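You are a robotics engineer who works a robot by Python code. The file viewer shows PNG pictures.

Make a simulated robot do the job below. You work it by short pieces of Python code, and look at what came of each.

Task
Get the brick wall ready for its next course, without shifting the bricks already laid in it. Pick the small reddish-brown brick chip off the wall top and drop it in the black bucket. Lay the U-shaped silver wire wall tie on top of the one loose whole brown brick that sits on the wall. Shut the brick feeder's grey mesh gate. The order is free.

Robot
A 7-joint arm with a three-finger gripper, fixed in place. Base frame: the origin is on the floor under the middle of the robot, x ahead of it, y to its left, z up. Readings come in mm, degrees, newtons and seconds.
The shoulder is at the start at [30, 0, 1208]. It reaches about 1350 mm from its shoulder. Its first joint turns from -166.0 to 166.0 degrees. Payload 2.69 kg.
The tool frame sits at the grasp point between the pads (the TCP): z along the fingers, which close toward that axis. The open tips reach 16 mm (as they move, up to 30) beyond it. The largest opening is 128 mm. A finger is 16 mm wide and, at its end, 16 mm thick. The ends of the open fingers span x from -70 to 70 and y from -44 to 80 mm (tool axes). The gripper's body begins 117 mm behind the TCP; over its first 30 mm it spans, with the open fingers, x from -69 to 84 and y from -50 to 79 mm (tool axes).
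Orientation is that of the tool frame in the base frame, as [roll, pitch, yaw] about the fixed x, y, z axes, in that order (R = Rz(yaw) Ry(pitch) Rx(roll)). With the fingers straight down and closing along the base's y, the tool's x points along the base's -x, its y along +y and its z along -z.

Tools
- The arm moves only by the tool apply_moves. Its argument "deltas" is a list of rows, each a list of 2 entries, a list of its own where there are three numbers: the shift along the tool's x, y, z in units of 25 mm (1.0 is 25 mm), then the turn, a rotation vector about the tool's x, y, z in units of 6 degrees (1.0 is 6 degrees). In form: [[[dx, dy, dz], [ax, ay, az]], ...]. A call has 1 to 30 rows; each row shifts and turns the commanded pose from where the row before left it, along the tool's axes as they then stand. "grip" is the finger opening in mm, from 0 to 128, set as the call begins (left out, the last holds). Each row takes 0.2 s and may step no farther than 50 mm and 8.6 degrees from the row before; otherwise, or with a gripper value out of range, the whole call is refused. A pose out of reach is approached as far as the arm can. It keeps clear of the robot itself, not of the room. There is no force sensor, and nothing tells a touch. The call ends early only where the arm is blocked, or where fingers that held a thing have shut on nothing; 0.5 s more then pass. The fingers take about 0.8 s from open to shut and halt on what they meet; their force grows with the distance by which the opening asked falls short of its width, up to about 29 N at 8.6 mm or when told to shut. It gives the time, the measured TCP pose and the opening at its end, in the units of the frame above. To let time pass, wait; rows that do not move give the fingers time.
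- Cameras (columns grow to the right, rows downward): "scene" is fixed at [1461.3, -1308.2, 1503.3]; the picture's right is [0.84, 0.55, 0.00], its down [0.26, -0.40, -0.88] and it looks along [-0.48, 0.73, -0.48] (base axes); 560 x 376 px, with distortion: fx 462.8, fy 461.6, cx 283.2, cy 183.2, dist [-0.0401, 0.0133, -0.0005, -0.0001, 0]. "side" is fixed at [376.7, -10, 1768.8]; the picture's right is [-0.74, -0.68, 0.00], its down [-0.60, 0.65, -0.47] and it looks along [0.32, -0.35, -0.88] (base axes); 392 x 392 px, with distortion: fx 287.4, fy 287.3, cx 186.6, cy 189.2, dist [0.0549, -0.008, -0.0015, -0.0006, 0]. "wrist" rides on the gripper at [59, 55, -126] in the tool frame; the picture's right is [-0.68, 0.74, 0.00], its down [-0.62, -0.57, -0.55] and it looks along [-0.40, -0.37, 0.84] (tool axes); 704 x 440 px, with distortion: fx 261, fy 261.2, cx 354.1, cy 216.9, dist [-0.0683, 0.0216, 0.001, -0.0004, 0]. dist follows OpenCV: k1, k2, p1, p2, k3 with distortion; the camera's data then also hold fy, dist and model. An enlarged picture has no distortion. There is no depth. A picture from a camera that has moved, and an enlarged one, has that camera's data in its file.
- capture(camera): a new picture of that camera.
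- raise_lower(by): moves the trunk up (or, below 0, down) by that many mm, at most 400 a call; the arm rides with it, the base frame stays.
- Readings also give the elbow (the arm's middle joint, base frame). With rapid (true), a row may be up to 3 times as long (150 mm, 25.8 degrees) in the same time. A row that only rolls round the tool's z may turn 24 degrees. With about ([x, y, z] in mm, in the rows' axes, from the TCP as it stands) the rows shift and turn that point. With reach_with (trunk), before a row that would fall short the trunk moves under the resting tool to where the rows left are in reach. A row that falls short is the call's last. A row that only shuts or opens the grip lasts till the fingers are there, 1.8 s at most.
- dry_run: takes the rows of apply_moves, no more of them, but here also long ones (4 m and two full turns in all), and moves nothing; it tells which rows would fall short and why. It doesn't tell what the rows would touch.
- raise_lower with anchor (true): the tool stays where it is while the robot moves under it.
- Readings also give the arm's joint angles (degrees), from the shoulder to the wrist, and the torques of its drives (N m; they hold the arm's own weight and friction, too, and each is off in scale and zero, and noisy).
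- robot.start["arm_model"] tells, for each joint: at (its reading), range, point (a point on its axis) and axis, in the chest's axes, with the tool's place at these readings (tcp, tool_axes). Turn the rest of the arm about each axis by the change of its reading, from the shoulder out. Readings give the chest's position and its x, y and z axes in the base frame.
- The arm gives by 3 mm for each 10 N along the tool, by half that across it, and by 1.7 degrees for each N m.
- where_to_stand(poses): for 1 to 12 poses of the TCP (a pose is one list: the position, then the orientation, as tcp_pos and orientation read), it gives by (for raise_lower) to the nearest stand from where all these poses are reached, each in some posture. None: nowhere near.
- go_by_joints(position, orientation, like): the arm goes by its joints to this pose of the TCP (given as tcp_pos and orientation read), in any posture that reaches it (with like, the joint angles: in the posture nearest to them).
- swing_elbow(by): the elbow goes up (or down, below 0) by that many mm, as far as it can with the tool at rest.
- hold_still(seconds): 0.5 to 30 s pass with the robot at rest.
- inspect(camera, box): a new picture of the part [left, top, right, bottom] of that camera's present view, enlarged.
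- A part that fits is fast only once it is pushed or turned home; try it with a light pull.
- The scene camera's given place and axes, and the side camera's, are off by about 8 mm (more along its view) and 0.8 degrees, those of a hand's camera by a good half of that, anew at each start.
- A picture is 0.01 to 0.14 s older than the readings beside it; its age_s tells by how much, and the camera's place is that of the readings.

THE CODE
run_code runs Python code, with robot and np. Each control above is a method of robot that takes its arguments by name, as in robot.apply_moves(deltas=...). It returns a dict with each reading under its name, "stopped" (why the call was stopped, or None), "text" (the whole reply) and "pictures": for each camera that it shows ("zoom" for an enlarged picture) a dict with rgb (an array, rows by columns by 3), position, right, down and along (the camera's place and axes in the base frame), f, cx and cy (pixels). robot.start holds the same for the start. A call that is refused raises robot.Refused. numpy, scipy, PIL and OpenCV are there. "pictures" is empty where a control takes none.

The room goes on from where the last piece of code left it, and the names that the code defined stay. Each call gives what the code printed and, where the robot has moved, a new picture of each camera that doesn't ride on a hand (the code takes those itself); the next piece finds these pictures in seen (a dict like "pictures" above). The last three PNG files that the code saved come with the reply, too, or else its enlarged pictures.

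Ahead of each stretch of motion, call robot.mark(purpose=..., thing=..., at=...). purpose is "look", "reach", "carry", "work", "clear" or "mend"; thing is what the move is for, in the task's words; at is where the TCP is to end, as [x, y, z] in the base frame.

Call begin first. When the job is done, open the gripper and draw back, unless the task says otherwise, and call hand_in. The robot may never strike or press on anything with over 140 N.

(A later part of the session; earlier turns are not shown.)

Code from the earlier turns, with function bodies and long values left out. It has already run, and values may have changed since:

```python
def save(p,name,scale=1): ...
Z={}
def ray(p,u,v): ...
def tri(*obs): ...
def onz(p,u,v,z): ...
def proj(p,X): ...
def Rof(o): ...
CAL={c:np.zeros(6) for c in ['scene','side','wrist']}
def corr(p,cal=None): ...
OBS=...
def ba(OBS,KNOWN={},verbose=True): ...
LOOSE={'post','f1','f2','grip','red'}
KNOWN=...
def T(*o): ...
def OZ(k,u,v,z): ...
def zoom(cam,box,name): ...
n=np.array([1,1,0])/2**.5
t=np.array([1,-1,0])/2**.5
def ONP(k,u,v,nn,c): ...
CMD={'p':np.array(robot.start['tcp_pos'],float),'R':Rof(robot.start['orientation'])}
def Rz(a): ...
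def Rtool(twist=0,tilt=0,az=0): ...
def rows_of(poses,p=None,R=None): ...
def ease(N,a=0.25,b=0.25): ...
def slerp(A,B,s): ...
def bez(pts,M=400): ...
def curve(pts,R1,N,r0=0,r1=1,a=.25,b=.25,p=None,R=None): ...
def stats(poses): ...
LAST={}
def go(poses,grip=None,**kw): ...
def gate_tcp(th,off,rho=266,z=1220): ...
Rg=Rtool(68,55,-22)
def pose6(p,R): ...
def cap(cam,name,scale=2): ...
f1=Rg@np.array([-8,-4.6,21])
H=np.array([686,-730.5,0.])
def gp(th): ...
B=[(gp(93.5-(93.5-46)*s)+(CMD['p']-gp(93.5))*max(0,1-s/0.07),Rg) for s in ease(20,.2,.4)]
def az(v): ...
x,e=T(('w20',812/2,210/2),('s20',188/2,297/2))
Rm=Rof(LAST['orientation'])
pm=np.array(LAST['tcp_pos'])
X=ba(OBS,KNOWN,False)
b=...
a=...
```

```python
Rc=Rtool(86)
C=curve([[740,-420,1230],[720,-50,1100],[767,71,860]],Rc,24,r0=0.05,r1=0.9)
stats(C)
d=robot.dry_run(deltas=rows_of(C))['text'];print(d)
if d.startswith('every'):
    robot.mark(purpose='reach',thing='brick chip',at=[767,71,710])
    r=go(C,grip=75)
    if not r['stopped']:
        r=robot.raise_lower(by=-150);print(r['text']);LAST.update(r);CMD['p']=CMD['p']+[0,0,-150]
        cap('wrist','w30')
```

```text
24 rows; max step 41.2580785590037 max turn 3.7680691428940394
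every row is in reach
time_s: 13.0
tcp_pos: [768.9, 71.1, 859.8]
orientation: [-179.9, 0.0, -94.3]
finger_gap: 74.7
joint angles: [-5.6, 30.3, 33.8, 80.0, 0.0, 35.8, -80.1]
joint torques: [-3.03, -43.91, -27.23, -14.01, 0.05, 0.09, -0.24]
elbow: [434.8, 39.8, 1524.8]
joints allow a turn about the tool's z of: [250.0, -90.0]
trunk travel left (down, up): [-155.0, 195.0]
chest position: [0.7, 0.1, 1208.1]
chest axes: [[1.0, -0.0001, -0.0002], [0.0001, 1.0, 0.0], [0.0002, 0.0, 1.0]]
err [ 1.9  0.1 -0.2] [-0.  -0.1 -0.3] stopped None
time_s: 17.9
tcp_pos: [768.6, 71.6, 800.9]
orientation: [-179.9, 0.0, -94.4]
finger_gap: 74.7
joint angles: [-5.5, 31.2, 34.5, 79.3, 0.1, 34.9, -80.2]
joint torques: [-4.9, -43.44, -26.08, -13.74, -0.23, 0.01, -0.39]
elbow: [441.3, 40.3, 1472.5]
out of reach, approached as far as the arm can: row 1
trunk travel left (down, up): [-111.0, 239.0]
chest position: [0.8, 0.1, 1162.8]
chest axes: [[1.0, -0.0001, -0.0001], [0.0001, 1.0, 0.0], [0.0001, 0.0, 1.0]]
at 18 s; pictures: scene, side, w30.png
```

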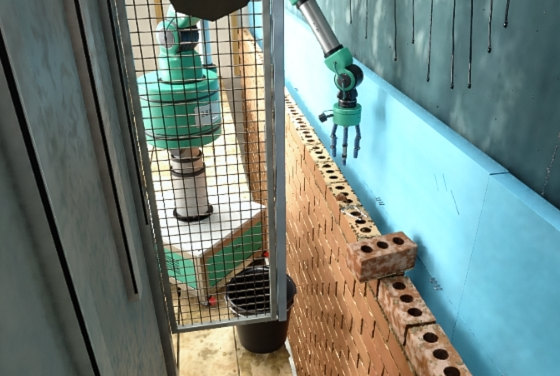

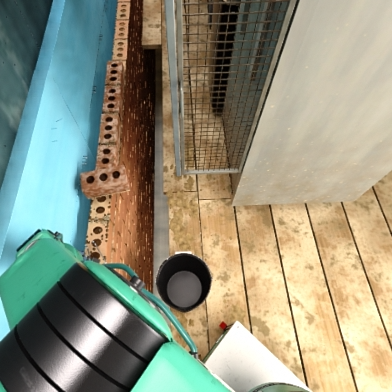

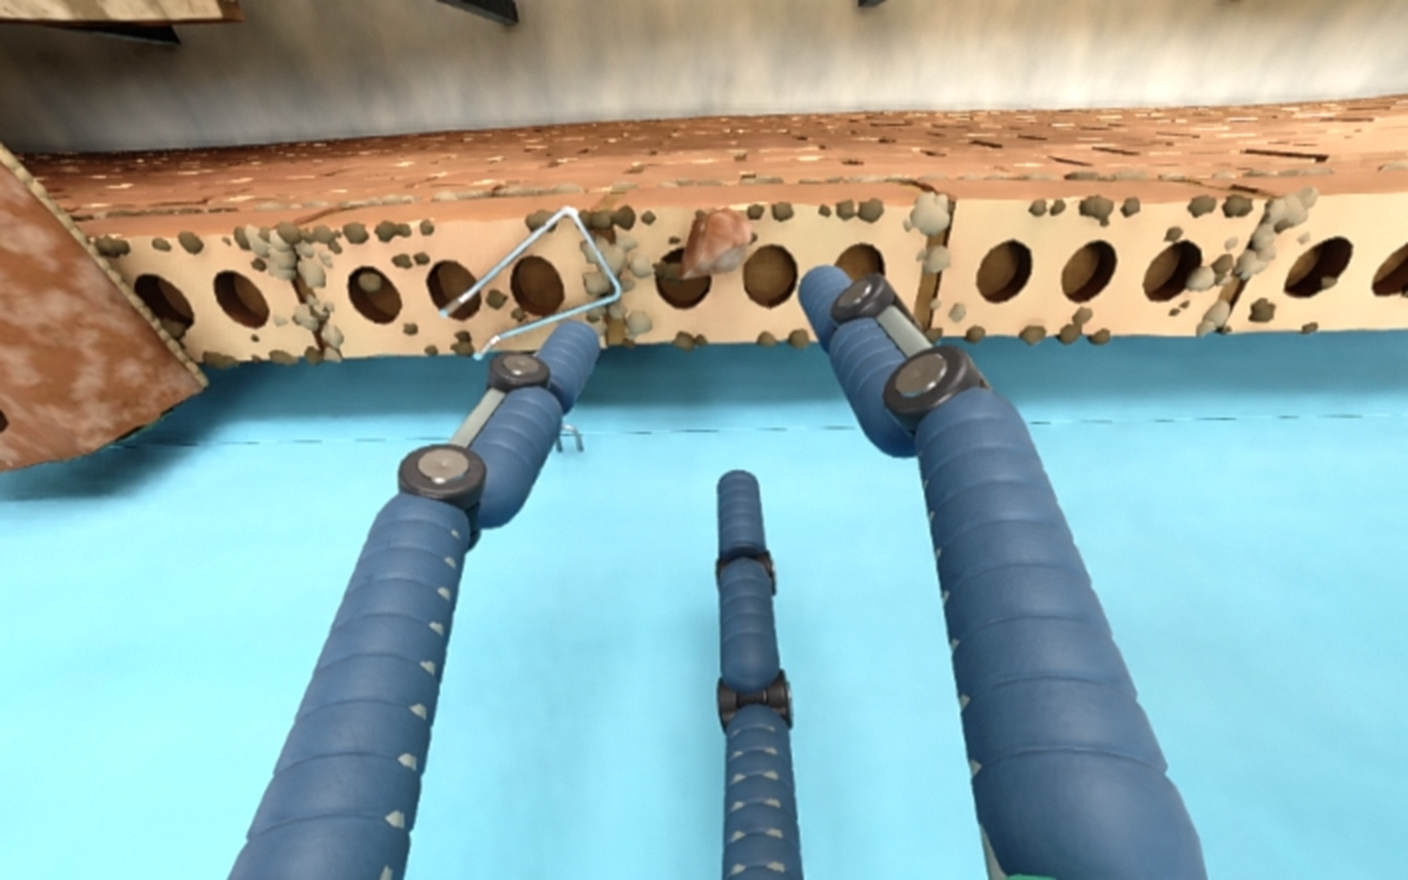

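```python
zoom('scene',[130,40,290,240],'c30');save(Z['c30'],'c30.png',2)
zoom('wrist',[300,90,420,165],'w31')
zoom('wrist',[165,90,325,190],'w32')
print(robot.capture(camera='side')['text'])
print(robot.dry_run(deltas=[[[0,0,40],[0,0,0]]]))
for p,tl in [((767,71,635),0),((902,-26,640),0),((1030,-267,728),8)]:
    print(robot.where_to_stand(poses=[pose6(p,Rtool(68,tl,-20))])['text'])
```

```text
taken
{'stopped': None, 'text': 'would fall short: row 1 (row 1: joint 2 at its end (1 is at the shoulder); short by 338.0 mm and 0.0 degrees; no clear posture reaches the last pose from here; with reach_with the robot looks for a place from which the rows are in reach)', 'would fall short': 'row 1 (row 1: joint 2 at its end (1 is at the shoulder); short by 338.0 mm and 0.0 degrees; no clear posture reaches the last pose from here; with reach_with the robot looks for a place from which the rows are in reach)', 'pictures': {}}
by: 0.0
by: -100.0
by: -100.0
at 18 s; pictures: scene, side, c30.png, w31.png, w32.png
```

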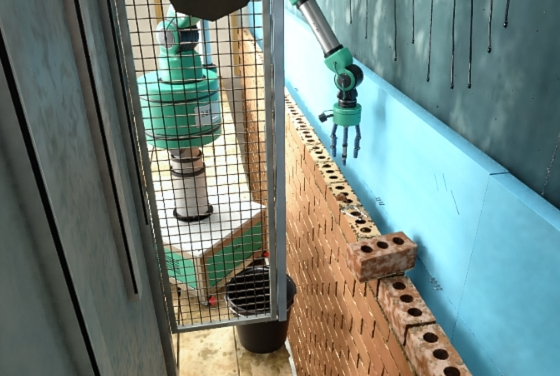

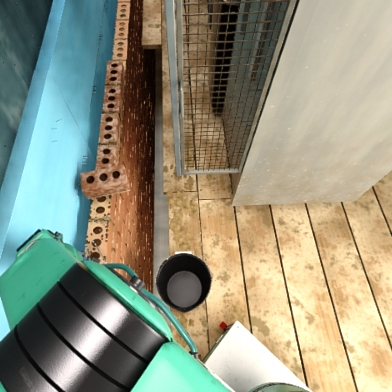

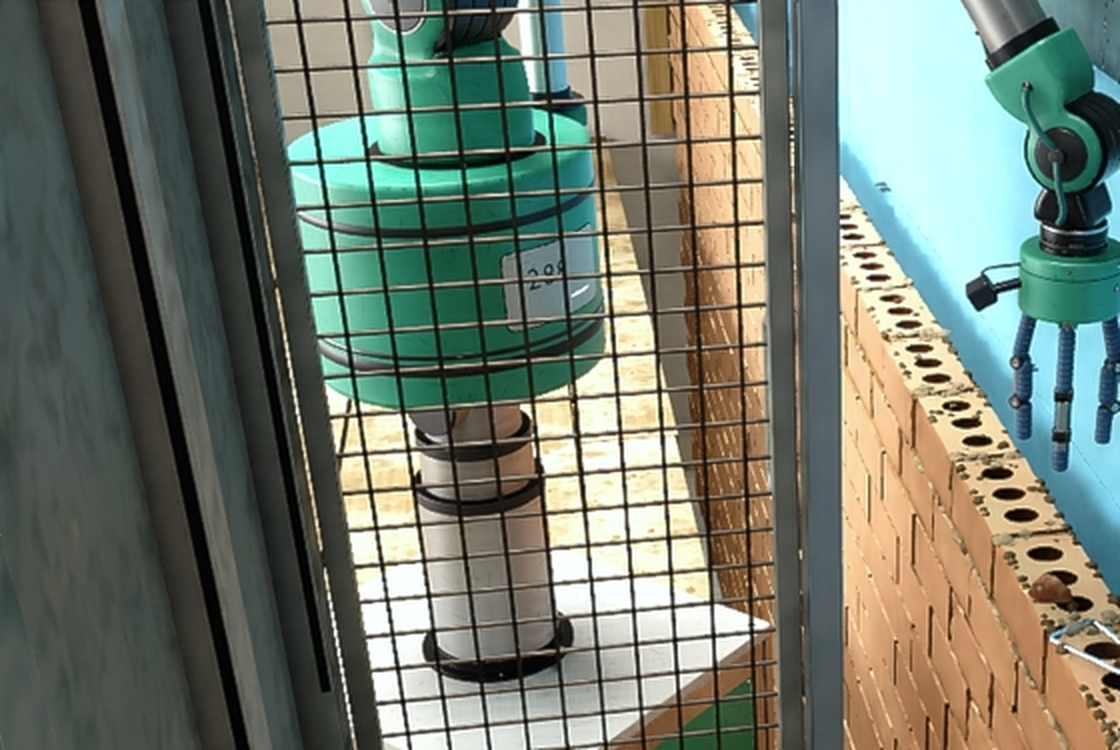

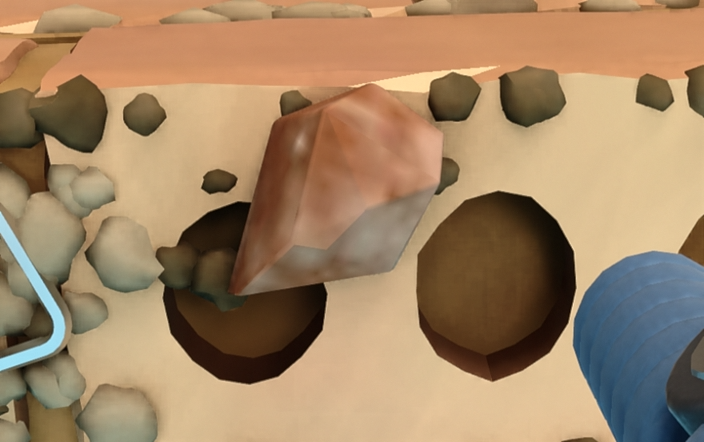

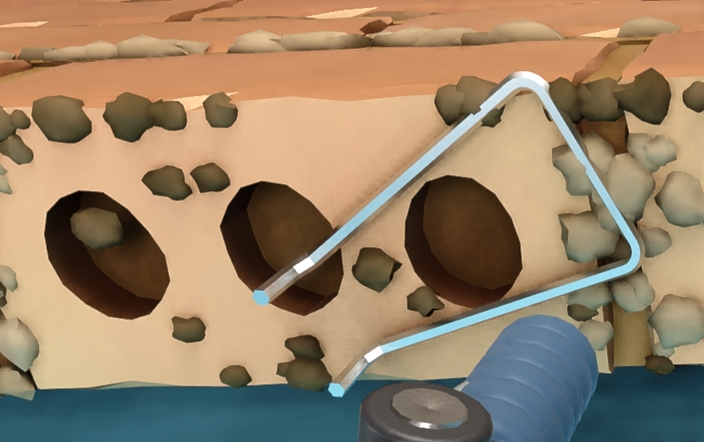

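```python
Rm=Rof(LAST['orientation'])
for d in [(600,55,500),(600,55,-336),(600,55,82)]:
    print(robot.dry_run(deltas=[[(Rm.T@np.array(d)/25).tolist(),[0,0,0]]])['text'])
for k,o in {'tipn':('w32',261,297),'tipf':('w32',336,390),'h1':('w32',463,241),'h2':('w32',282,248),'h3':('w32',107,255),'tcn':('w32',527,79),'tcf':('w32',634,264)}.items(): OBS[k].append(o)
LOOSE|={'tcn','tcf','bendn','bendf'}
OBS.update({'cA':[('s7',131,114),('c7',362,228),('w31',230,293)],'cB':[('s7',265,157),('c7',218,230),('w31',274,124)],'cC':[('s7',284,237),('c7',176,192),('w31',371,84)],'cF':[('s7',163,157),('c7',293,124),('w31',294,244)],'cH':[('s7',266,186),('c7',195,155),('w31',324,108)],'cE':[('s7',131,252),('w31',391,270)],'cD':[('s7',237,297),('w31',442,132)],'cJ':[('s7',194,285),('w31',439,185)],'cG':[('s7',157,184),('w31',326,250)],'cI':[('s7',185,220),('w31',366,210)],
'peb':[('s7',224,109),('c7',281,251),('w31',218,181)]})
X=ba(OBS,KNOWN)
```

```text
would fall short: row 1 (row 1: the arm is stretched; short by 380.0 mm and 0.0 degrees; no clear posture reaches the last pose from here; with reach_with the robot looks for a place from which the rows are in reach)
would fall short: row 1 (row 1: the arm is stretched; short by 351.0 mm and 0.0 degrees; no clear posture reaches the last pose from here; with reach_with the robot looks for a place from which the rows are in reach)
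would fall short: row 1 (row 1: the arm is stretched; short by 282.0 mm and 0.0 degrees; no clear posture reaches the last pose from here; with reach_with the robot looks for a place from which the rows are in reach)
scene [-1.78, 1.27, -18.88, 0.07, -1.49, -0.19]
side [6.17, -2.9, 0.53, -0.14, -0.06, 0.12]
wrist [0.65, 0.88, 0.22, -0.04, -0.31, -0.2]
tcn [809.4  -5.8 605.7] [('s1', [-0.4, -2.1]), ('c1', [-1.2, 0.2]), ('w32', [2.1, 0.6])]
tcf [830.   46.9 605.8] [('s1', [-2.3, -1.3]), ('c1', [0.1, -0.0]), ('w32', [1.2, -2.9])]
tipn [901.6 -26.8 631.5] [('s1', [-0.3, -0.1]), ('c1', [1.0, -0.7]), ('w1', [0.3, 0.3]), ('w12', [0.4, -0.8]), ('w32', [-0.5, -0.5])]
tipf [912.5   3.2 631.6] [('s1', [-0.9, 0.2]), ('c1', [-0.4, 0.1]), ('w1', [0.8, -0.1]), ('w12', [-0.5, -0.8]), ('w32', [-0.0, -1.1])]
bendn [900.5 -26.4 608.2] [('s1', [-1.9, -3.2]), ('c1', [0.0, -0.5]), ('w1', [1.0, 0.9]), ('w12', [1.6, -1.8])]
bendf [911.8   4.  606.8] [('s1', [-0.9, -0.4]), ('c1', [-0.0, -1.2]), ('w1', [1.2, 2.4]), ('w12', [1.2, -1.7])]
h1 [862.    5.5 603.5] [('s1', [1.1, 0.3]), ('c1', [1.1, -0.5]), ('w1', [-0.8, -0.7]), ('w32', [-0.7, 1.2])]
h2 [900.4 -33.2 603.6] [('s1', [0.7, 1.0]), ('c1', [-0.4, -0.4]), ('w1', [0.6, 0.3]), ('w12', [-1.3, -0.1]), ('w32', [1.5, -0.7])]
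h3 [940.  -71.3 603.3] [('c1', [-0.4, 0.0]), ('w1', [-0.5, 0.6]), ('w12', [0.5, 0.4]), ('w32', [-0.1, 0.7])]
bh1 [1099.2 -192.   692.1] [('s2', [0.5, 0.6]), ('c2', [-0.0, 0.1]), ('w11', [-0.1, 0.1]), ('w22', [-0.3, 0.4])]
bh2 [1068.1 -237.8  692.4] [('s2', [0.6, 0.5]), ('c2', [0.1, 0.3]), ('w11', [-0.5, 0.7]), ('w22', [0.2, 0.0])]
bh3 [1037.4 -283.2  692.5] [('s2', [0.3, 0.7]), ('c2', [-1.1, 1.2]), ('w11', [-0.6, 1.1]), ('w22', [0.3, 0.7])]
bc1 [1156.4 -183.7  692.9] [('s2', [0.2, -0.9]), ('c2', [0.2, 0.2]), ('w11', [0.2, -0.1]), ('w22', [0.7, 0.4])]
bc2 [1050.2 -341.1  693.6] [('s2', [-0.8, -1.1]), ('c2', [0.5, -0.3]), ('w22', [0.5, -1.1])]
grip [ 648.9 -345.1  241.3] [('c5', [-1.5, 0.4]), ('w3', [0.5, -0.4]), ('s5', [-1.4, -0.6])]
spout [ 480.4 -115.8  252.1] [('s5', [-0.5, -0.0]), ('c5', [-0.5, 0.0])]
f1 [ 601.2 -462.7 1229.4] [('s4', [-0.1, -2.6]), ('c4', [-3.2, -0.8])]
f2 [ 538.9 -570.9 1229.4] [('s4', [1.1, -2.8]), ('c4', [-0.2, -0.0])]
p1 [ 381.3 -383.6    2.2] [('c9', [-0.0, 0.1]), ('s5', [-0.0, 0.2])]
p2 [ 360.3 -318.9    2.3] [('c9', [-0.2, 0.2]), ('s5', [-0.5, 0.3])]
p3 [ 594.9 -423.8    2.1] [('w3', [-0.6, -0.1]), ('s5', [-0.8, -0.0])]
p4 [ 765.6 -658.4    2.1] [('w2', [-0.6, -0.1]), ('s8', [-0.6, -0.1])]
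g1 [ 682.2 -463.3  564.9] [('s8', [-0.3, -0.2]), ('w2', [-0.2, -0.1])]
postc [ 890.5 -531.9  538.6] [('c10', [0.4, -0.0]), ('s8', [0.6, 0.0])]
hr [ 680.4 -455.3 1120.5] [('s3', [-0.6, -1.4]), ('c6', [1.0, -0.3]), ('w13', [2.1, -0.9]), ('s10', [1.7, -0.6])]
cA [796.   67.5 607. ] [('s7', [1.4, 0.6]), ('c7', [2.2, -0.7]), ('w31', [-0.5, -0.8])]
cB [764.   51.6 603.7] [('s7', [0.6, 0.1]), ('c7', [2.9, -0.5]), ('w31', [0.5, -3.2])]
cC [745.5  61.1 604. ] [('s7', [-0.7, 0.0]), ('c7', [-1.0, 0.2]), ('w31', [-0.4, 0.4])]
cF [774.1  67.2 630. ] [('s7', [-0.5, -0.5]), ('c7', [-1.5, 0.5]), ('w31', [0.5, 1.7])]
cH [753.2  55.3 620.1] [('s7', [-1.0, 0.1]), ('c7', [-1.7, 0.3]), ('w31', [-0.9, 0.7])]
cE [767.6  88.4 613.3] [('s7', [0.4, 0.0]), ('w31', [0.1, 0.8])]
cD [741.7  77.8 607.1] [('s7', [0.7, -0.2]), ('w31', [0.5, 1.2])]
cJ [748.   82.2 619.2] [('s7', [0.6, -0.1]), ('w31', [0.3, 1.0])]
cG [770.8  72.6 627.8] [('s7', [-0.5, 0.0]), ('w31', [-0.2, -0.9])]
cI [760.5  73.8 623.3] [('s7', [-0.7, 0.1]), ('w31', [-0.3, -1.3])]
peb [781.2  51.1 603.2] [('s7', [0.1, -0.1]), ('c7', [-0.7, 0.2]), ('w31', [0.0, 1.2])]
at 18 s; pictures: scene, side
```

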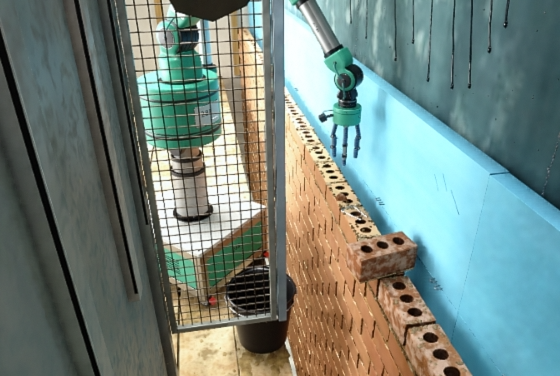

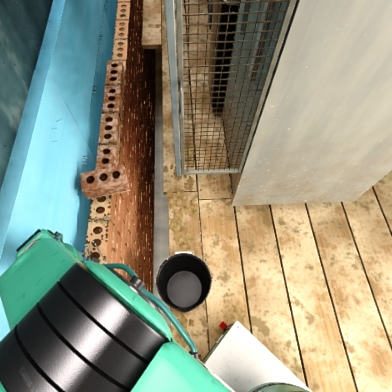

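```python
robot.mark(purpose='reach',thing='brick chip',at=[768,71,701])
r=robot.raise_lower(by=-100);print(r['text']);LAST.update(r)
cap('wrist','w40')
```

```text
time_s: 19.7
tcp_pos: [769.2, 72.5, 701.8]
orientation: [-179.8, 0.0, -94.4]
finger_gap: 74.7
joint angles: [-5.5, 30.9, 35.1, 78.8, 0.1, 34.9, -80.2]
joint torques: [-5.35, -42.46, -26.78, -14.73, -0.13, -0.02, -0.28]
elbow: [439.9, 39.0, 1372.1]
trunk travel left (down, up): [-11.0, 339.0]
chest position: [-0.5, -0.7, 1065.1]
chest axes: [[1.0, -0.0001, -0.0001], [0.0001, 1.0, 0.0], [0.0001, 0.0, 1.0]]
at 20 s; pictures: scene, side, w40.png
```

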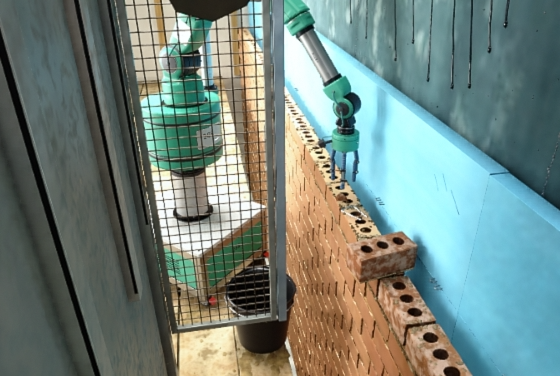

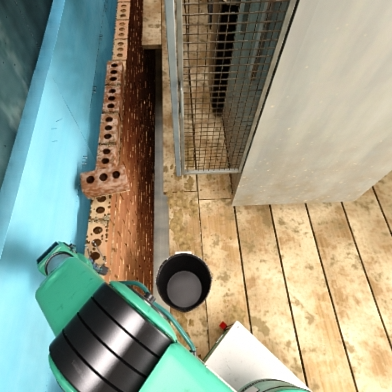

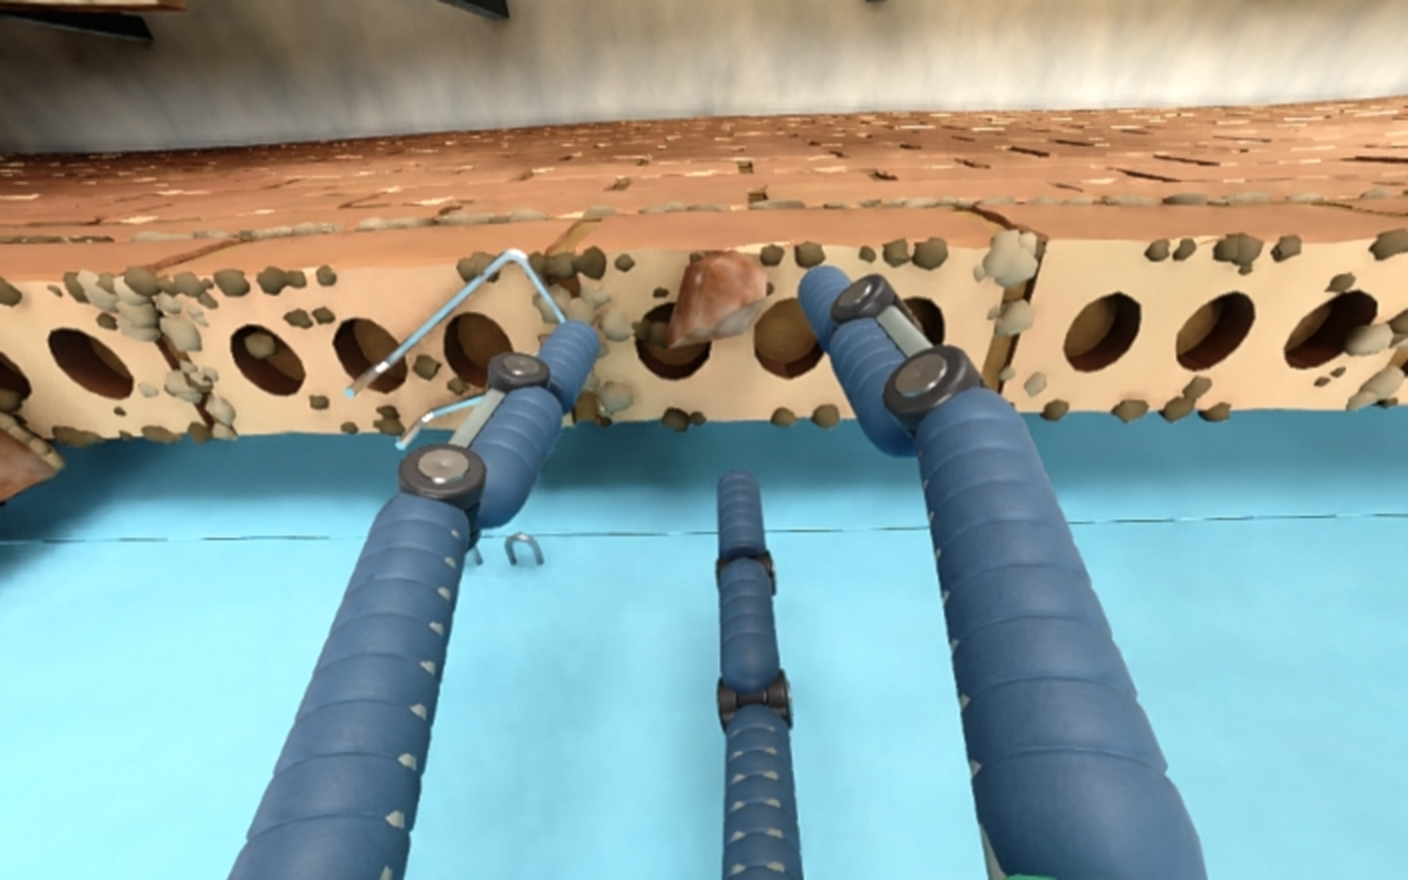

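```python
zoom('wrist',[305,115,425,190],'w41')
zoom('wrist',[150,115,320,232],'w42')
zoom('scene',[300,150,390,211],'c41');save(Z['c41'],'c41.png',2)
for k in ['cA','cB','cC','cD','cE','cF','cH','peb']: print(k,proj(corr(Z['w41']),X[k]))
for k in ['tipn','tipf','tcn']: print(k,proj(corr(Z['w42']),X[k]))
Rm=Rof(LAST['orientation']);pm=np.array(LAST['tcp_pos'])
for a in [90,210,330]:
    q=pm+Rm@np.array([45.3*np.cos(np.radians(a)),45.3*np.sin(np.radians(a)),30]);print(a,q,2*proj(corr(Z['c41']),q),2*proj(corr(Z['w40']),q))
```

```text
cA [160.  339.2]
cB [220. 115.]
cC [354.   66.8]
cD [454.2 133.8]
cE [381.5 317.6]
cF [246.9 299.8]
cH [287.3 109.6]
peb [142.7 195.1]
tipn [123.3 313.1]
tipf [223.5 411.2]
tcn [438.9  58.4]
90 [724.1  76.  671.6] [409.7 368.5] [821.1 290.7]
210 [794.9 109.9 671.9] [661.4 384.4] [736.7 482.7]
330 [788.9  31.6 671.9] [525.  480.6] [578.2 341.7]
at 20 s; pictures: w41.png, w42.png, c41.png
```

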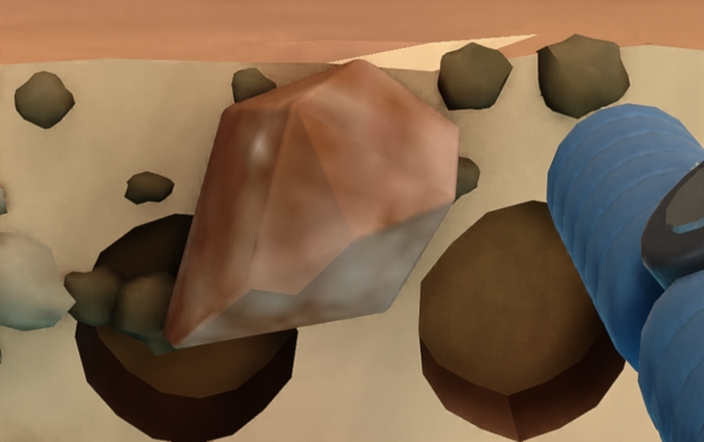

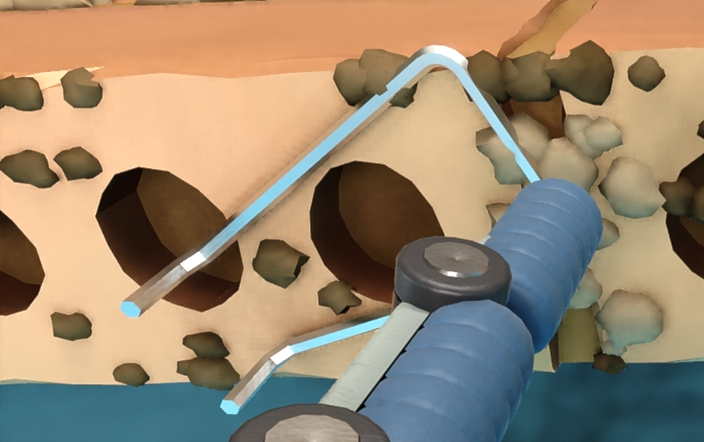

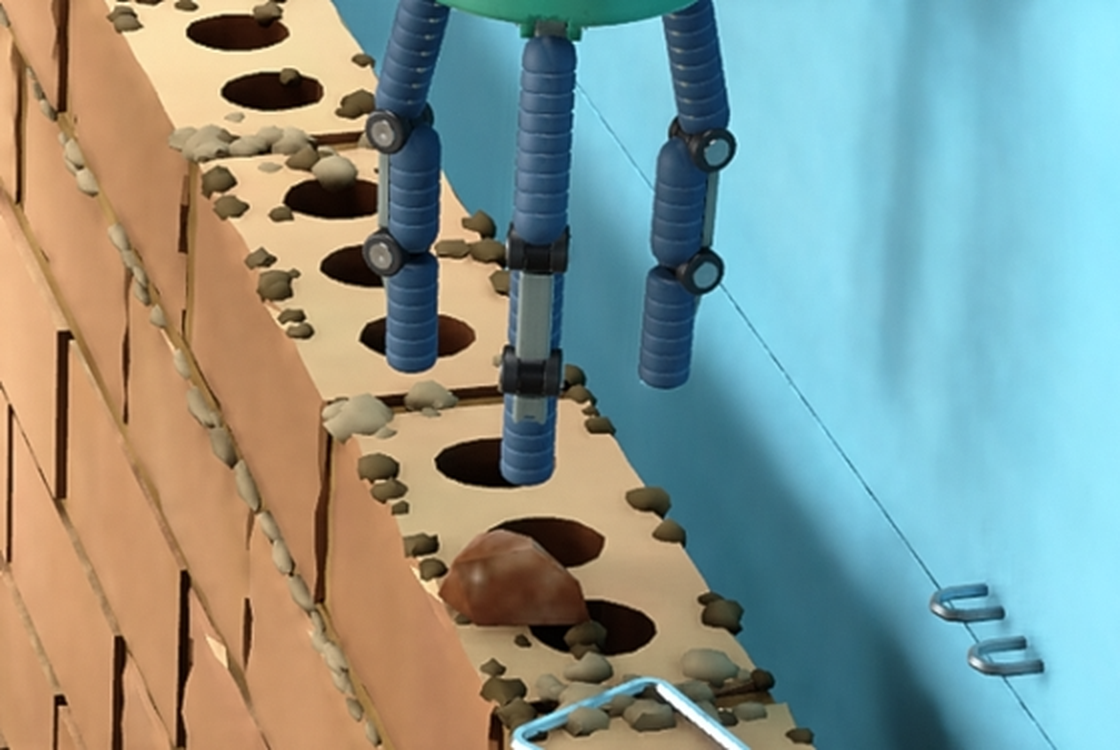

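```python
CMD['p']=np.array([768.8,72.0,701.3]);CMD['R']=Rof([-179.9,0,-94.4])
g=np.array([761,70.5,636.])
D=curve([[761,70.5,680],g],Rc,7,a=.25,b=.5)
robot.mark(purpose='reach',thing='brick chip',at=g.tolist())
r=go(D)
cap('wrist','w50')
zoom('scene',[310,170,380,217],'c51');save(Z['c51'],'c51.png',2)
```

```text
time_s: 21.4
tcp_pos: [760.2, 70.7, 635.2]
orientation: [180.0, 0.0, -93.8]
finger_gap: 74.7
joint angles: [-5.6, 35.4, 36.9, 77.0, 0.1, 30.6, -80.7]
joint torques: [-4.66, -44.7, -26.22, -13.22, 0.02, -0.08, -0.38]
elbow: [462.2, 40.4, 1332.0]
joints allow a turn about the tool's z of: [250.0, -90.0]
trunk travel left (down, up): [-11.0, 339.0]
chest position: [-0.4, -0.7, 1065.1]
chest axes: [[1.0, -0.0001, -0.0002], [0.0001, 1.0, 0.0], [0.0002, 0.0, 1.0]]
err [-0.8  0.2 -0.8] [0.  0.  0.2] stopped None
at 21 s; pictures: scene, side, w50.png, c51.png
```

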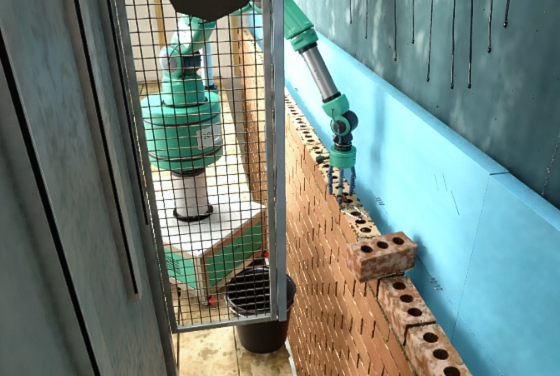

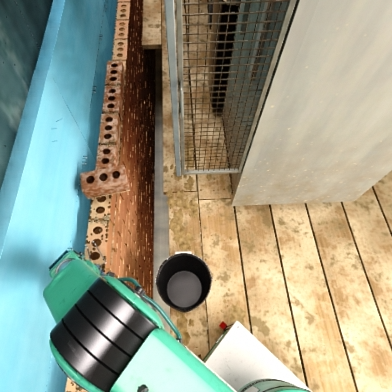

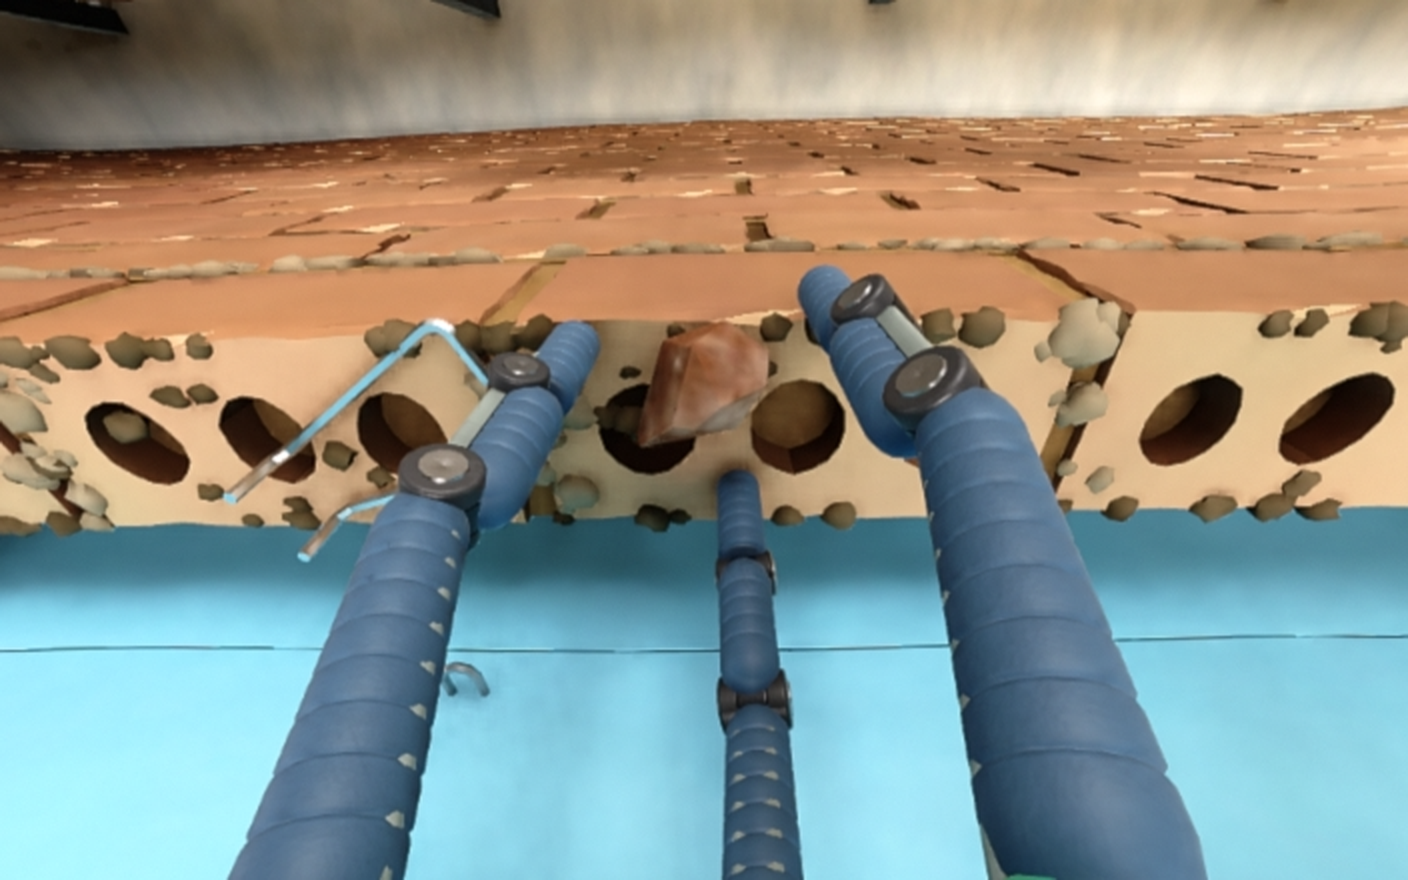

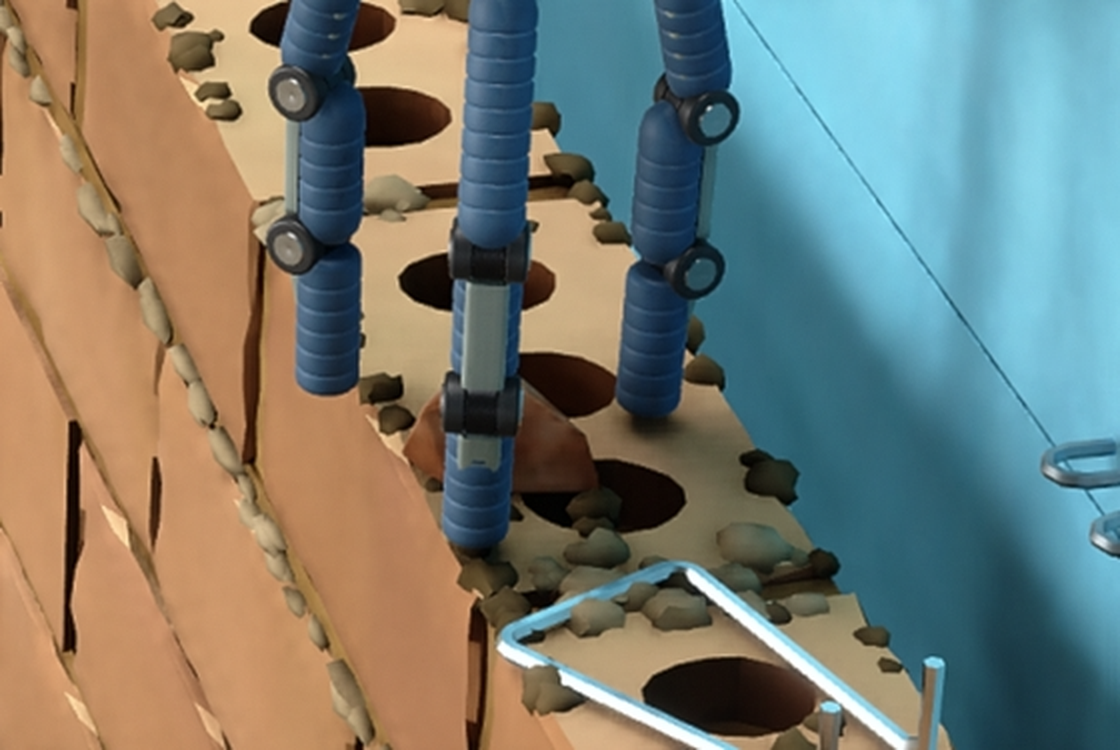

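```python
zoom('wrist',[80,150,290,290],'w52')
r=go([(CMD['p'],CMD['R'])],grip=24)
zoom('wrist',[270,120,450,240],'w53')
zoom('scene',[310,170,380,217],'c52')
```

```text
time_s: 22.8
tcp_pos: [760.4, 70.7, 634.9]
orientation: [-179.9, 0.0, -93.8]
finger_gap: 36.3
joint angles: [-5.6, 35.5, 36.9, 76.9, 0.0, 30.6, -80.6]
joint torques: [-4.55, -45.39, -26.14, -11.31, 0.25, -0.14, -0.34]
elbow: [462.3, 44.9, 1330.1]
joints allow a turn about the tool's z of: [250.0, -90.0]
trunk travel left (down, up): [-11.0, 339.0]
chest position: [-0.5, -0.7, 1065.1]
chest axes: [[1.0, -0.0001, -0.0001], [0.0001, 1.0, 0.0], [0.0001, 0.0, 1.0]]
err [-0.6  0.2 -1.1] [-0.  -0.1  0.2] stopped None
at 23 s; pictures: scene, side, w52.png, w53.png, c52.png
```

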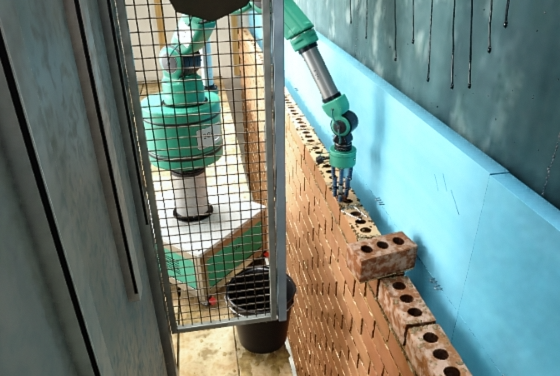

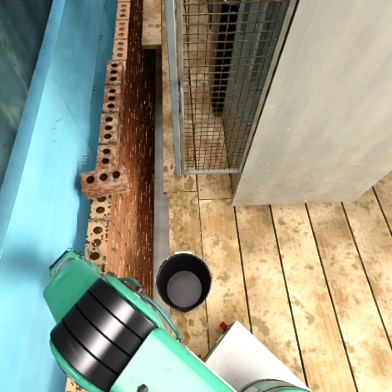

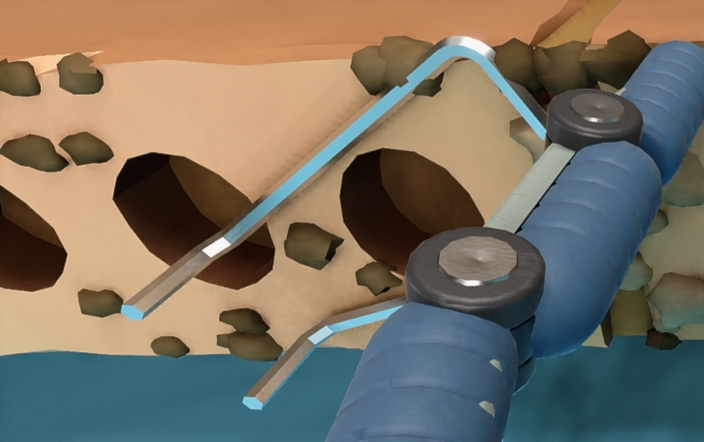

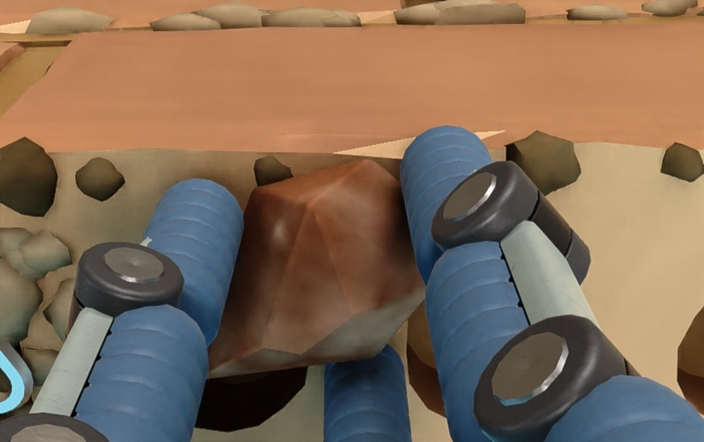

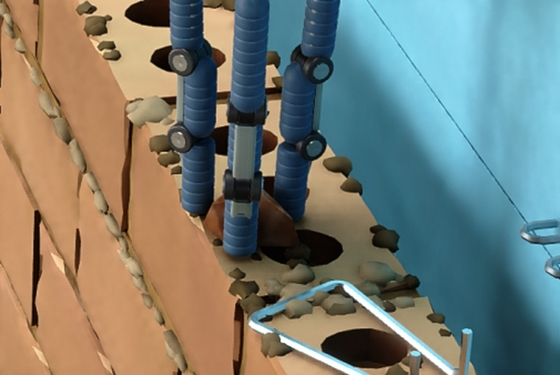

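```python
rim=[OZ('s5',u,v,256) for u,v in [(46,168),(259,160),(149,56),(157,278)]];bc=np.mean(rim,0);print(rim,bc)
print('base corner',T(('side',237,321),('scene',265,205)))
e=np.array([bc[0],bc[1],250])
E=curve([[761,70.5,770],[bc[0],bc[1],780],e],Rc,24,a=.3,b=.3)
stats(E);print([(round(p@n),round(p[2])) for p,_ in E])
d=robot.dry_run(deltas=rows_of(E))['text'];print(d)
if d.startswith('every') and np.linalg.norm(bc[:2]-[575,-213])<15:
    robot.mark(purpose='carry',thing='brick chip',at=e.tolist())
    r=go(E)
    cap('wrist','w60')
```

```text
[array([ 670.9, -111.5,  256. ]), array([ 474.3, -305.5,  256. ]), array([ 672.5, -309.2,  256. ]), array([ 475.7, -111.7,  256. ])] [ 573.4 -209.5  256. ]
base corner (array([ 392.4, -129.3,  569.7]), [125.2, 125.2])
24 rows; max step 42.14759659973704 max turn 1.6454283963531585e-18
[(588, 639), (587, 648), (583, 662), (574, 680), (555, 697), (526, 710), (489, 713), (449, 704), (412, 685), (379, 659), (352, 628), (329, 593), (310, 555), (295, 516), (283, 476), (273, 435), (267, 393), (262, 355), (260, 323), (258, 297), (258, 276), (257, 262), (257, 253), (257, 250)]
every row is in reach
time_s: 27.9
tcp_pos: [573.5, -209.4, 249.2]
orientation: [-179.9, 0.0, -93.8]
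finger_gap: 36.3
joint angles: [21.1, 65.8, 46.9, 61.6, 0.6, 5.6, -107.9]
joint torques: [-3.98, -43.55, -16.91, -4.19, -0.09, 0.16, -0.2]
elbow: [486.8, -175.4, 1029.1]
joints allow a turn about the tool's z of: [360.0, -60.0]
trunk travel left (down, up): [-11.0, 339.0]
chest position: [-0.5, -0.8, 1065.1]
chest axes: [[1.0, -0.0001, -0.0001], [0.0001, 1.0, 0.0001], [0.0001, -0.0001, 1.0]]
err [ 0.1  0.1 -0.8] [-0.  -0.1  0.2] stopped None
at 28 s; pictures: scene, side, w60.png
```

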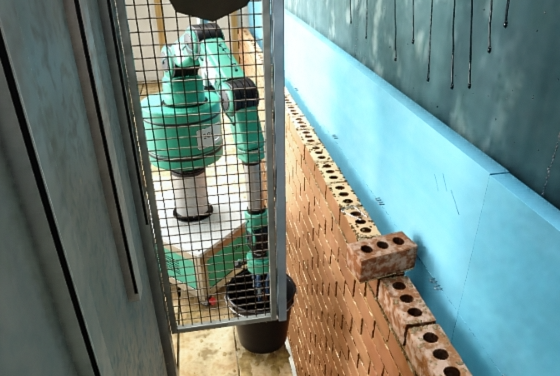

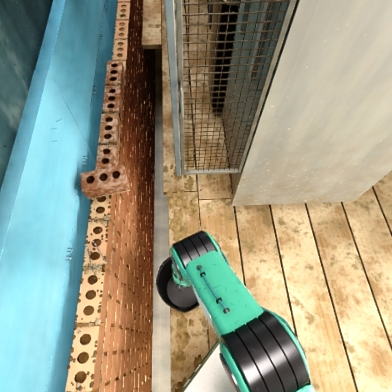

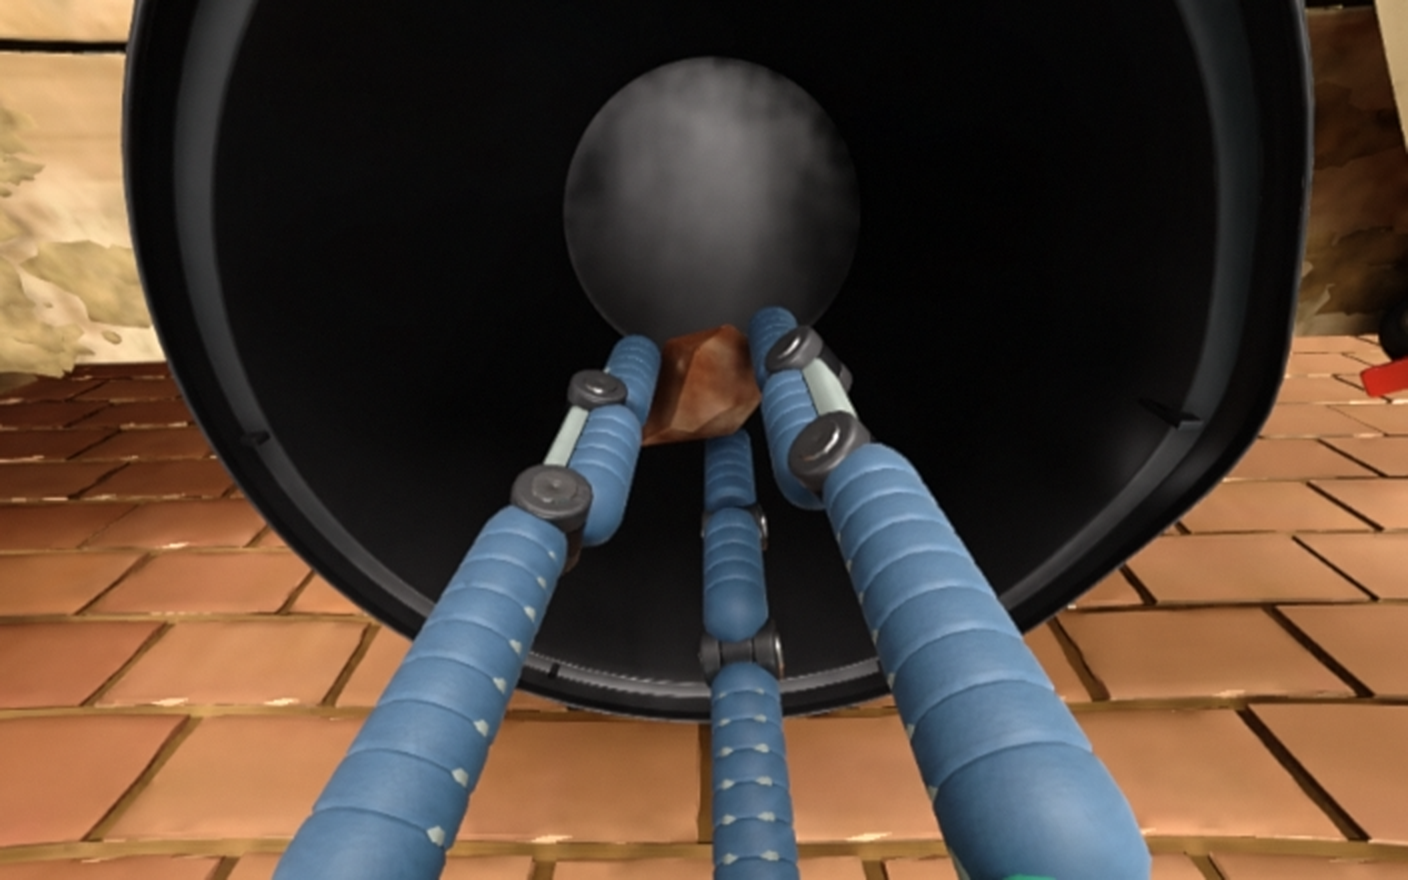

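```python
robot.mark(purpose='clear',thing='brick chip',at=CMD['p'].tolist())
r=go([(CMD['p'],CMD['R'])],grip=62)
cap('wrist','w61',1)
for k,o in {'tipn':('w42',131,309),'tipf':('w42',230,407),'h2':('w42',170,239),'cA':('w41',168,343),'cB':('w41',223,112),'cC':('w41',358,60),'cD':('w41',458,126),'cE':('w41',386,311),'cF':('w41',249,289),'cH':('w41',292,108),'peb':('w41',149,187)}.items(): OBS[k].append(o)
for k,o in {'tipn':('w52',133,312),'tipf':('w52',253,403),'h2':('w52',194,220)}.items(): OBS[k].append(o)
OBS['st1']=[('c41',1003/2,612/2),('w40',540/2,564/2),('w50',486/2,693/2)]
OBS['st2']=[('c41',1041/2,664/2),('w12',465,397)];LOOSE|={'st1','st2'}
X=ba(OBS,KNOWN)
print(X['st1']@n,X['st2']@n)
```

```text
time_s: 28.7
tcp_pos: [574.2, -209.2, 248.0]
orientation: [-179.9, 0.0, -93.8]
finger_gap: 62.2
joint angles: [21.0, 65.7, 47.0, 61.7, 0.6, 5.5, -107.8]
joint torques: [-4.54, -41.8, -15.68, -5.8, -0.05, 0.02, -0.28]
elbow: [485.8, -174.5, 1030.1]
joints allow a turn about the tool's z of: [360.0, -60.0]
trunk travel left (down, up): [-11.0, 339.0]
chest position: [-0.5, -0.8, 1065.1]
chest axes: [[1.0, -0.0001, -0.0001], [0.0001, 1.0, 0.0], [0.0001, 0.0, 1.0]]
err [ 0.8  0.3 -2. ] [-0.  -0.1  0.2] stopped None
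scene [1.01, 1.43, -19.53, 0.03, -1.54, -0.15]
side [5.59, -1.38, 0.03, -0.08, -0.09, 0.04]
wrist [0.43, 1.59, 1.35, -0.03, -0.21, -0.26]
tcn [810.5  -4.8 603.7] [('s1', [-0.4, -2.8]), ('c1', [-1.1, 0.2]), ('w32', [2.8, 0.3])]
tcf [831.   48.1 603.7] [('s1', [-2.4, -1.8]), ('c1', [0.3, -0.1]), ('w32', [1.8, -3.4])]
tipn [902.9 -24.9 628.7] [('s1', [-0.9, 0.4]), ('c1', [1.9, 0.0]), ('w1', [0.1, 0.0]), ('w12', [0.5, -1.3]), ('w32', [4.3, -0.2]), ('w42', [0.0, 2.8]), ('w52', [-4.3, -2.6])]
tipf [913.8   5.2 628.9] [('s1', [-1.6, 0.7]), ('c1', [0.4, 0.5]), ('w1', [0.6, -0.4]), ('w12', [-0.3, -1.1]), ('w32', [4.1, -1.2]), ('w42', [-0.1, 2.5]), ('w52', [-3.9, -2.2])]
bendn [901.5 -25.  606.1] [('s1', [-2.0, -3.0]), ('c1', [0.1, -0.7]), ('w1', [0.8, 0.7]), ('w12', [1.5, -1.9])]
bendf [912.8   5.6 604.6] [('s1', [-1.1, -0.3]), ('c1', [0.1, -1.4]), ('w1', [1.0, 2.2]), ('w12', [1.0, -1.8])]
h1 [863.    6.7 601.7] [('s1', [1.0, -0.1]), ('c1', [1.2, -0.9]), ('w1', [-0.9, -0.4]), ('w32', [0.2, 0.8])]
h2 [901.5 -31.6 601.1] [('s1', [0.5, 1.2]), ('c1', [-0.1, -0.1]), ('w1', [0.1, 0.1]), ('w12', [-1.3, -0.6]), ('w32', [4.7, -1.2]), ('w42', [0.6, 2.7]), ('w52', [-2.6, -0.8])]
h3 [941.  -70.2 601.6] [('c1', [-0.4, -0.5]), ('w1', [-0.6, 0.6]), ('w12', [-0.3, 0.6]), ('w32', [1.1, -0.3])]
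bh1 [1100.6 -190.7  690.3] [('s2', [0.8, 0.7]), ('c2', [0.1, -0.1]), ('w11', [0.2, -0.1]), ('w22', [-0.6, 0.6])]
bh2 [1069.5 -236.6  690.6] [('s2', [0.9, 0.6]), ('c2', [0.2, 0.2]), ('w11', [-0.2, 0.5]), ('w22', [-0.1, 0.2])]
bh3 [1038.8 -282.2  690.8] [('s2', [0.6, 0.8]), ('c2', [-1.0, 1.1]), ('w11', [-0.2, 0.9]), ('w22', [-0.0, 1.0])]
bc1 [1158.  -182.3  691. ] [('s2', [0.5, -0.8]), ('c2', [0.5, 0.0]), ('w11', [0.5, -0.3]), ('w22', [0.4, 0.5])]
bc2 [1051.7 -340.1  691.9] [('s2', [-0.4, -0.9]), ('c2', [0.6, -0.3]), ('w22', [0.5, -0.9])]
grip [ 649.9 -344.9  239.5] [('c5', [-1.3, 0.3]), ('w3', [0.4, -0.4]), ('s5', [-1.3, -0.6])]
spout [ 480.9 -115.5  250.1] [('s5', [-0.6, -0.0]), ('c5', [-0.5, 0.0])]
f1 [ 601.5 -462.1 1229.1] [('s4', [0.7, -2.6]), ('c4', [-4.3, -1.2])]
f2 [ 539.5 -570.4 1229.1] [('s4', [1.6, -2.9]), ('c4', [-1.1, -0.3])]
p1 [ 382.5 -384.4    1.5] [('c9', [0.0, -0.2]), ('s5', [0.1, -0.4])]
p2 [ 361.5 -319.7    1.6] [('c9', [-0.2, -0.2]), ('s5', [-0.3, -0.3])]
p3 [ 596.1 -423.6    2.1] [('w3', [-0.6, -0.2]), ('s5', [-0.8, -0.2])]
p4 [ 767.1 -657.9    2.1] [('w2', [-0.6, -0.1]), ('s8', [-0.7, -0.1])]
g1 [ 683.7 -463.3  562.3] [('s8', [-0.2, -0.1]), ('w2', [-0.2, -0.1])]
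postc [ 892.  -531.5  537.2] [('c10', [0.5, -0.0]), ('s8', [0.8, 0.1])]
hr [ 681.8 -454.7 1120.1] [('s3', [-1.0, -2.1]), ('c6', [0.7, -0.7]), ('w13', [3.6, -1.9]), ('s10', [1.3, -1.4])]
cA [796.8  69.2 604.8] [('s7', [0.2, 0.8]), ('c7', [2.7, -1.2]), ('w31', [1.7, -0.6]), ('w41', [-4.2, -4.9])]
cB [764.7  52.8 601.5] [('s7', [0.5, -0.4]), ('c7', [2.6, -0.3]), ('w31', [1.9, -3.8]), ('w41', [-0.4, 1.0])]
cC [746.   62.3 601.7] [('s7', [-0.4, -0.1]), ('c7', [-2.0, 0.5]), ('w31', [1.0, -0.7]), ('w41', [-1.6, 4.3])]
cF [774.8  68.4 627.7] [('s7', [0.1, -1.1]), ('c7', [-2.4, 1.2]), ('w31', [1.8, -0.1]), ('w41', [0.4, 6.7])]
cH [753.9  56.6 617.9] [('s7', [-1.4, -0.2]), ('c7', [-2.0, 0.5]), ('w31', [0.8, 0.5]), ('w41', [-1.7, -0.1])]
cE [768.4  89.9 610. ] [('s7', [0.6, 0.5]), ('w31', [1.2, -0.6]), ('w41', [-2.7, 2.4])]
cD [742.3  79.1 604.2] [('s7', [1.4, 0.2]), ('w31', [1.6, -0.4]), ('w41', [-2.1, 4.1])]
cJ [749.   83.7 615.5] [('s7', [0.4, -0.1]), ('w31', [0.2, 0.7])]
cG [772.3  74.2 623.3] [('s7', [-0.7, 0.0]), ('w31', [-0.3, -1.4])]
cI [761.8  75.3 619.1] [('s7', [-0.9, 0.1]), ('w31', [-0.4, -1.6])]
peb [781.8  52.4 600.9] [('s7', [0.5, 0.0]), ('c7', [-1.5, 0.6]), ('w31', [2.0, -0.2]), ('w41', [-2.7, 5.0])]
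st1 [922.8  93.5 639. ] [('c41', [1.5, -2.4]), ('w40', [-0.1, -0.4]), ('w50', [-0.7, -3.2])]
st2 [949.1  59.5 645.8] [('c41', [1.0, -1.4]), ('w12', [0.0, -1.4])]
718.5973537767853 713.1793458703312
at 29 s; pictures: scene, side, w61.png
```

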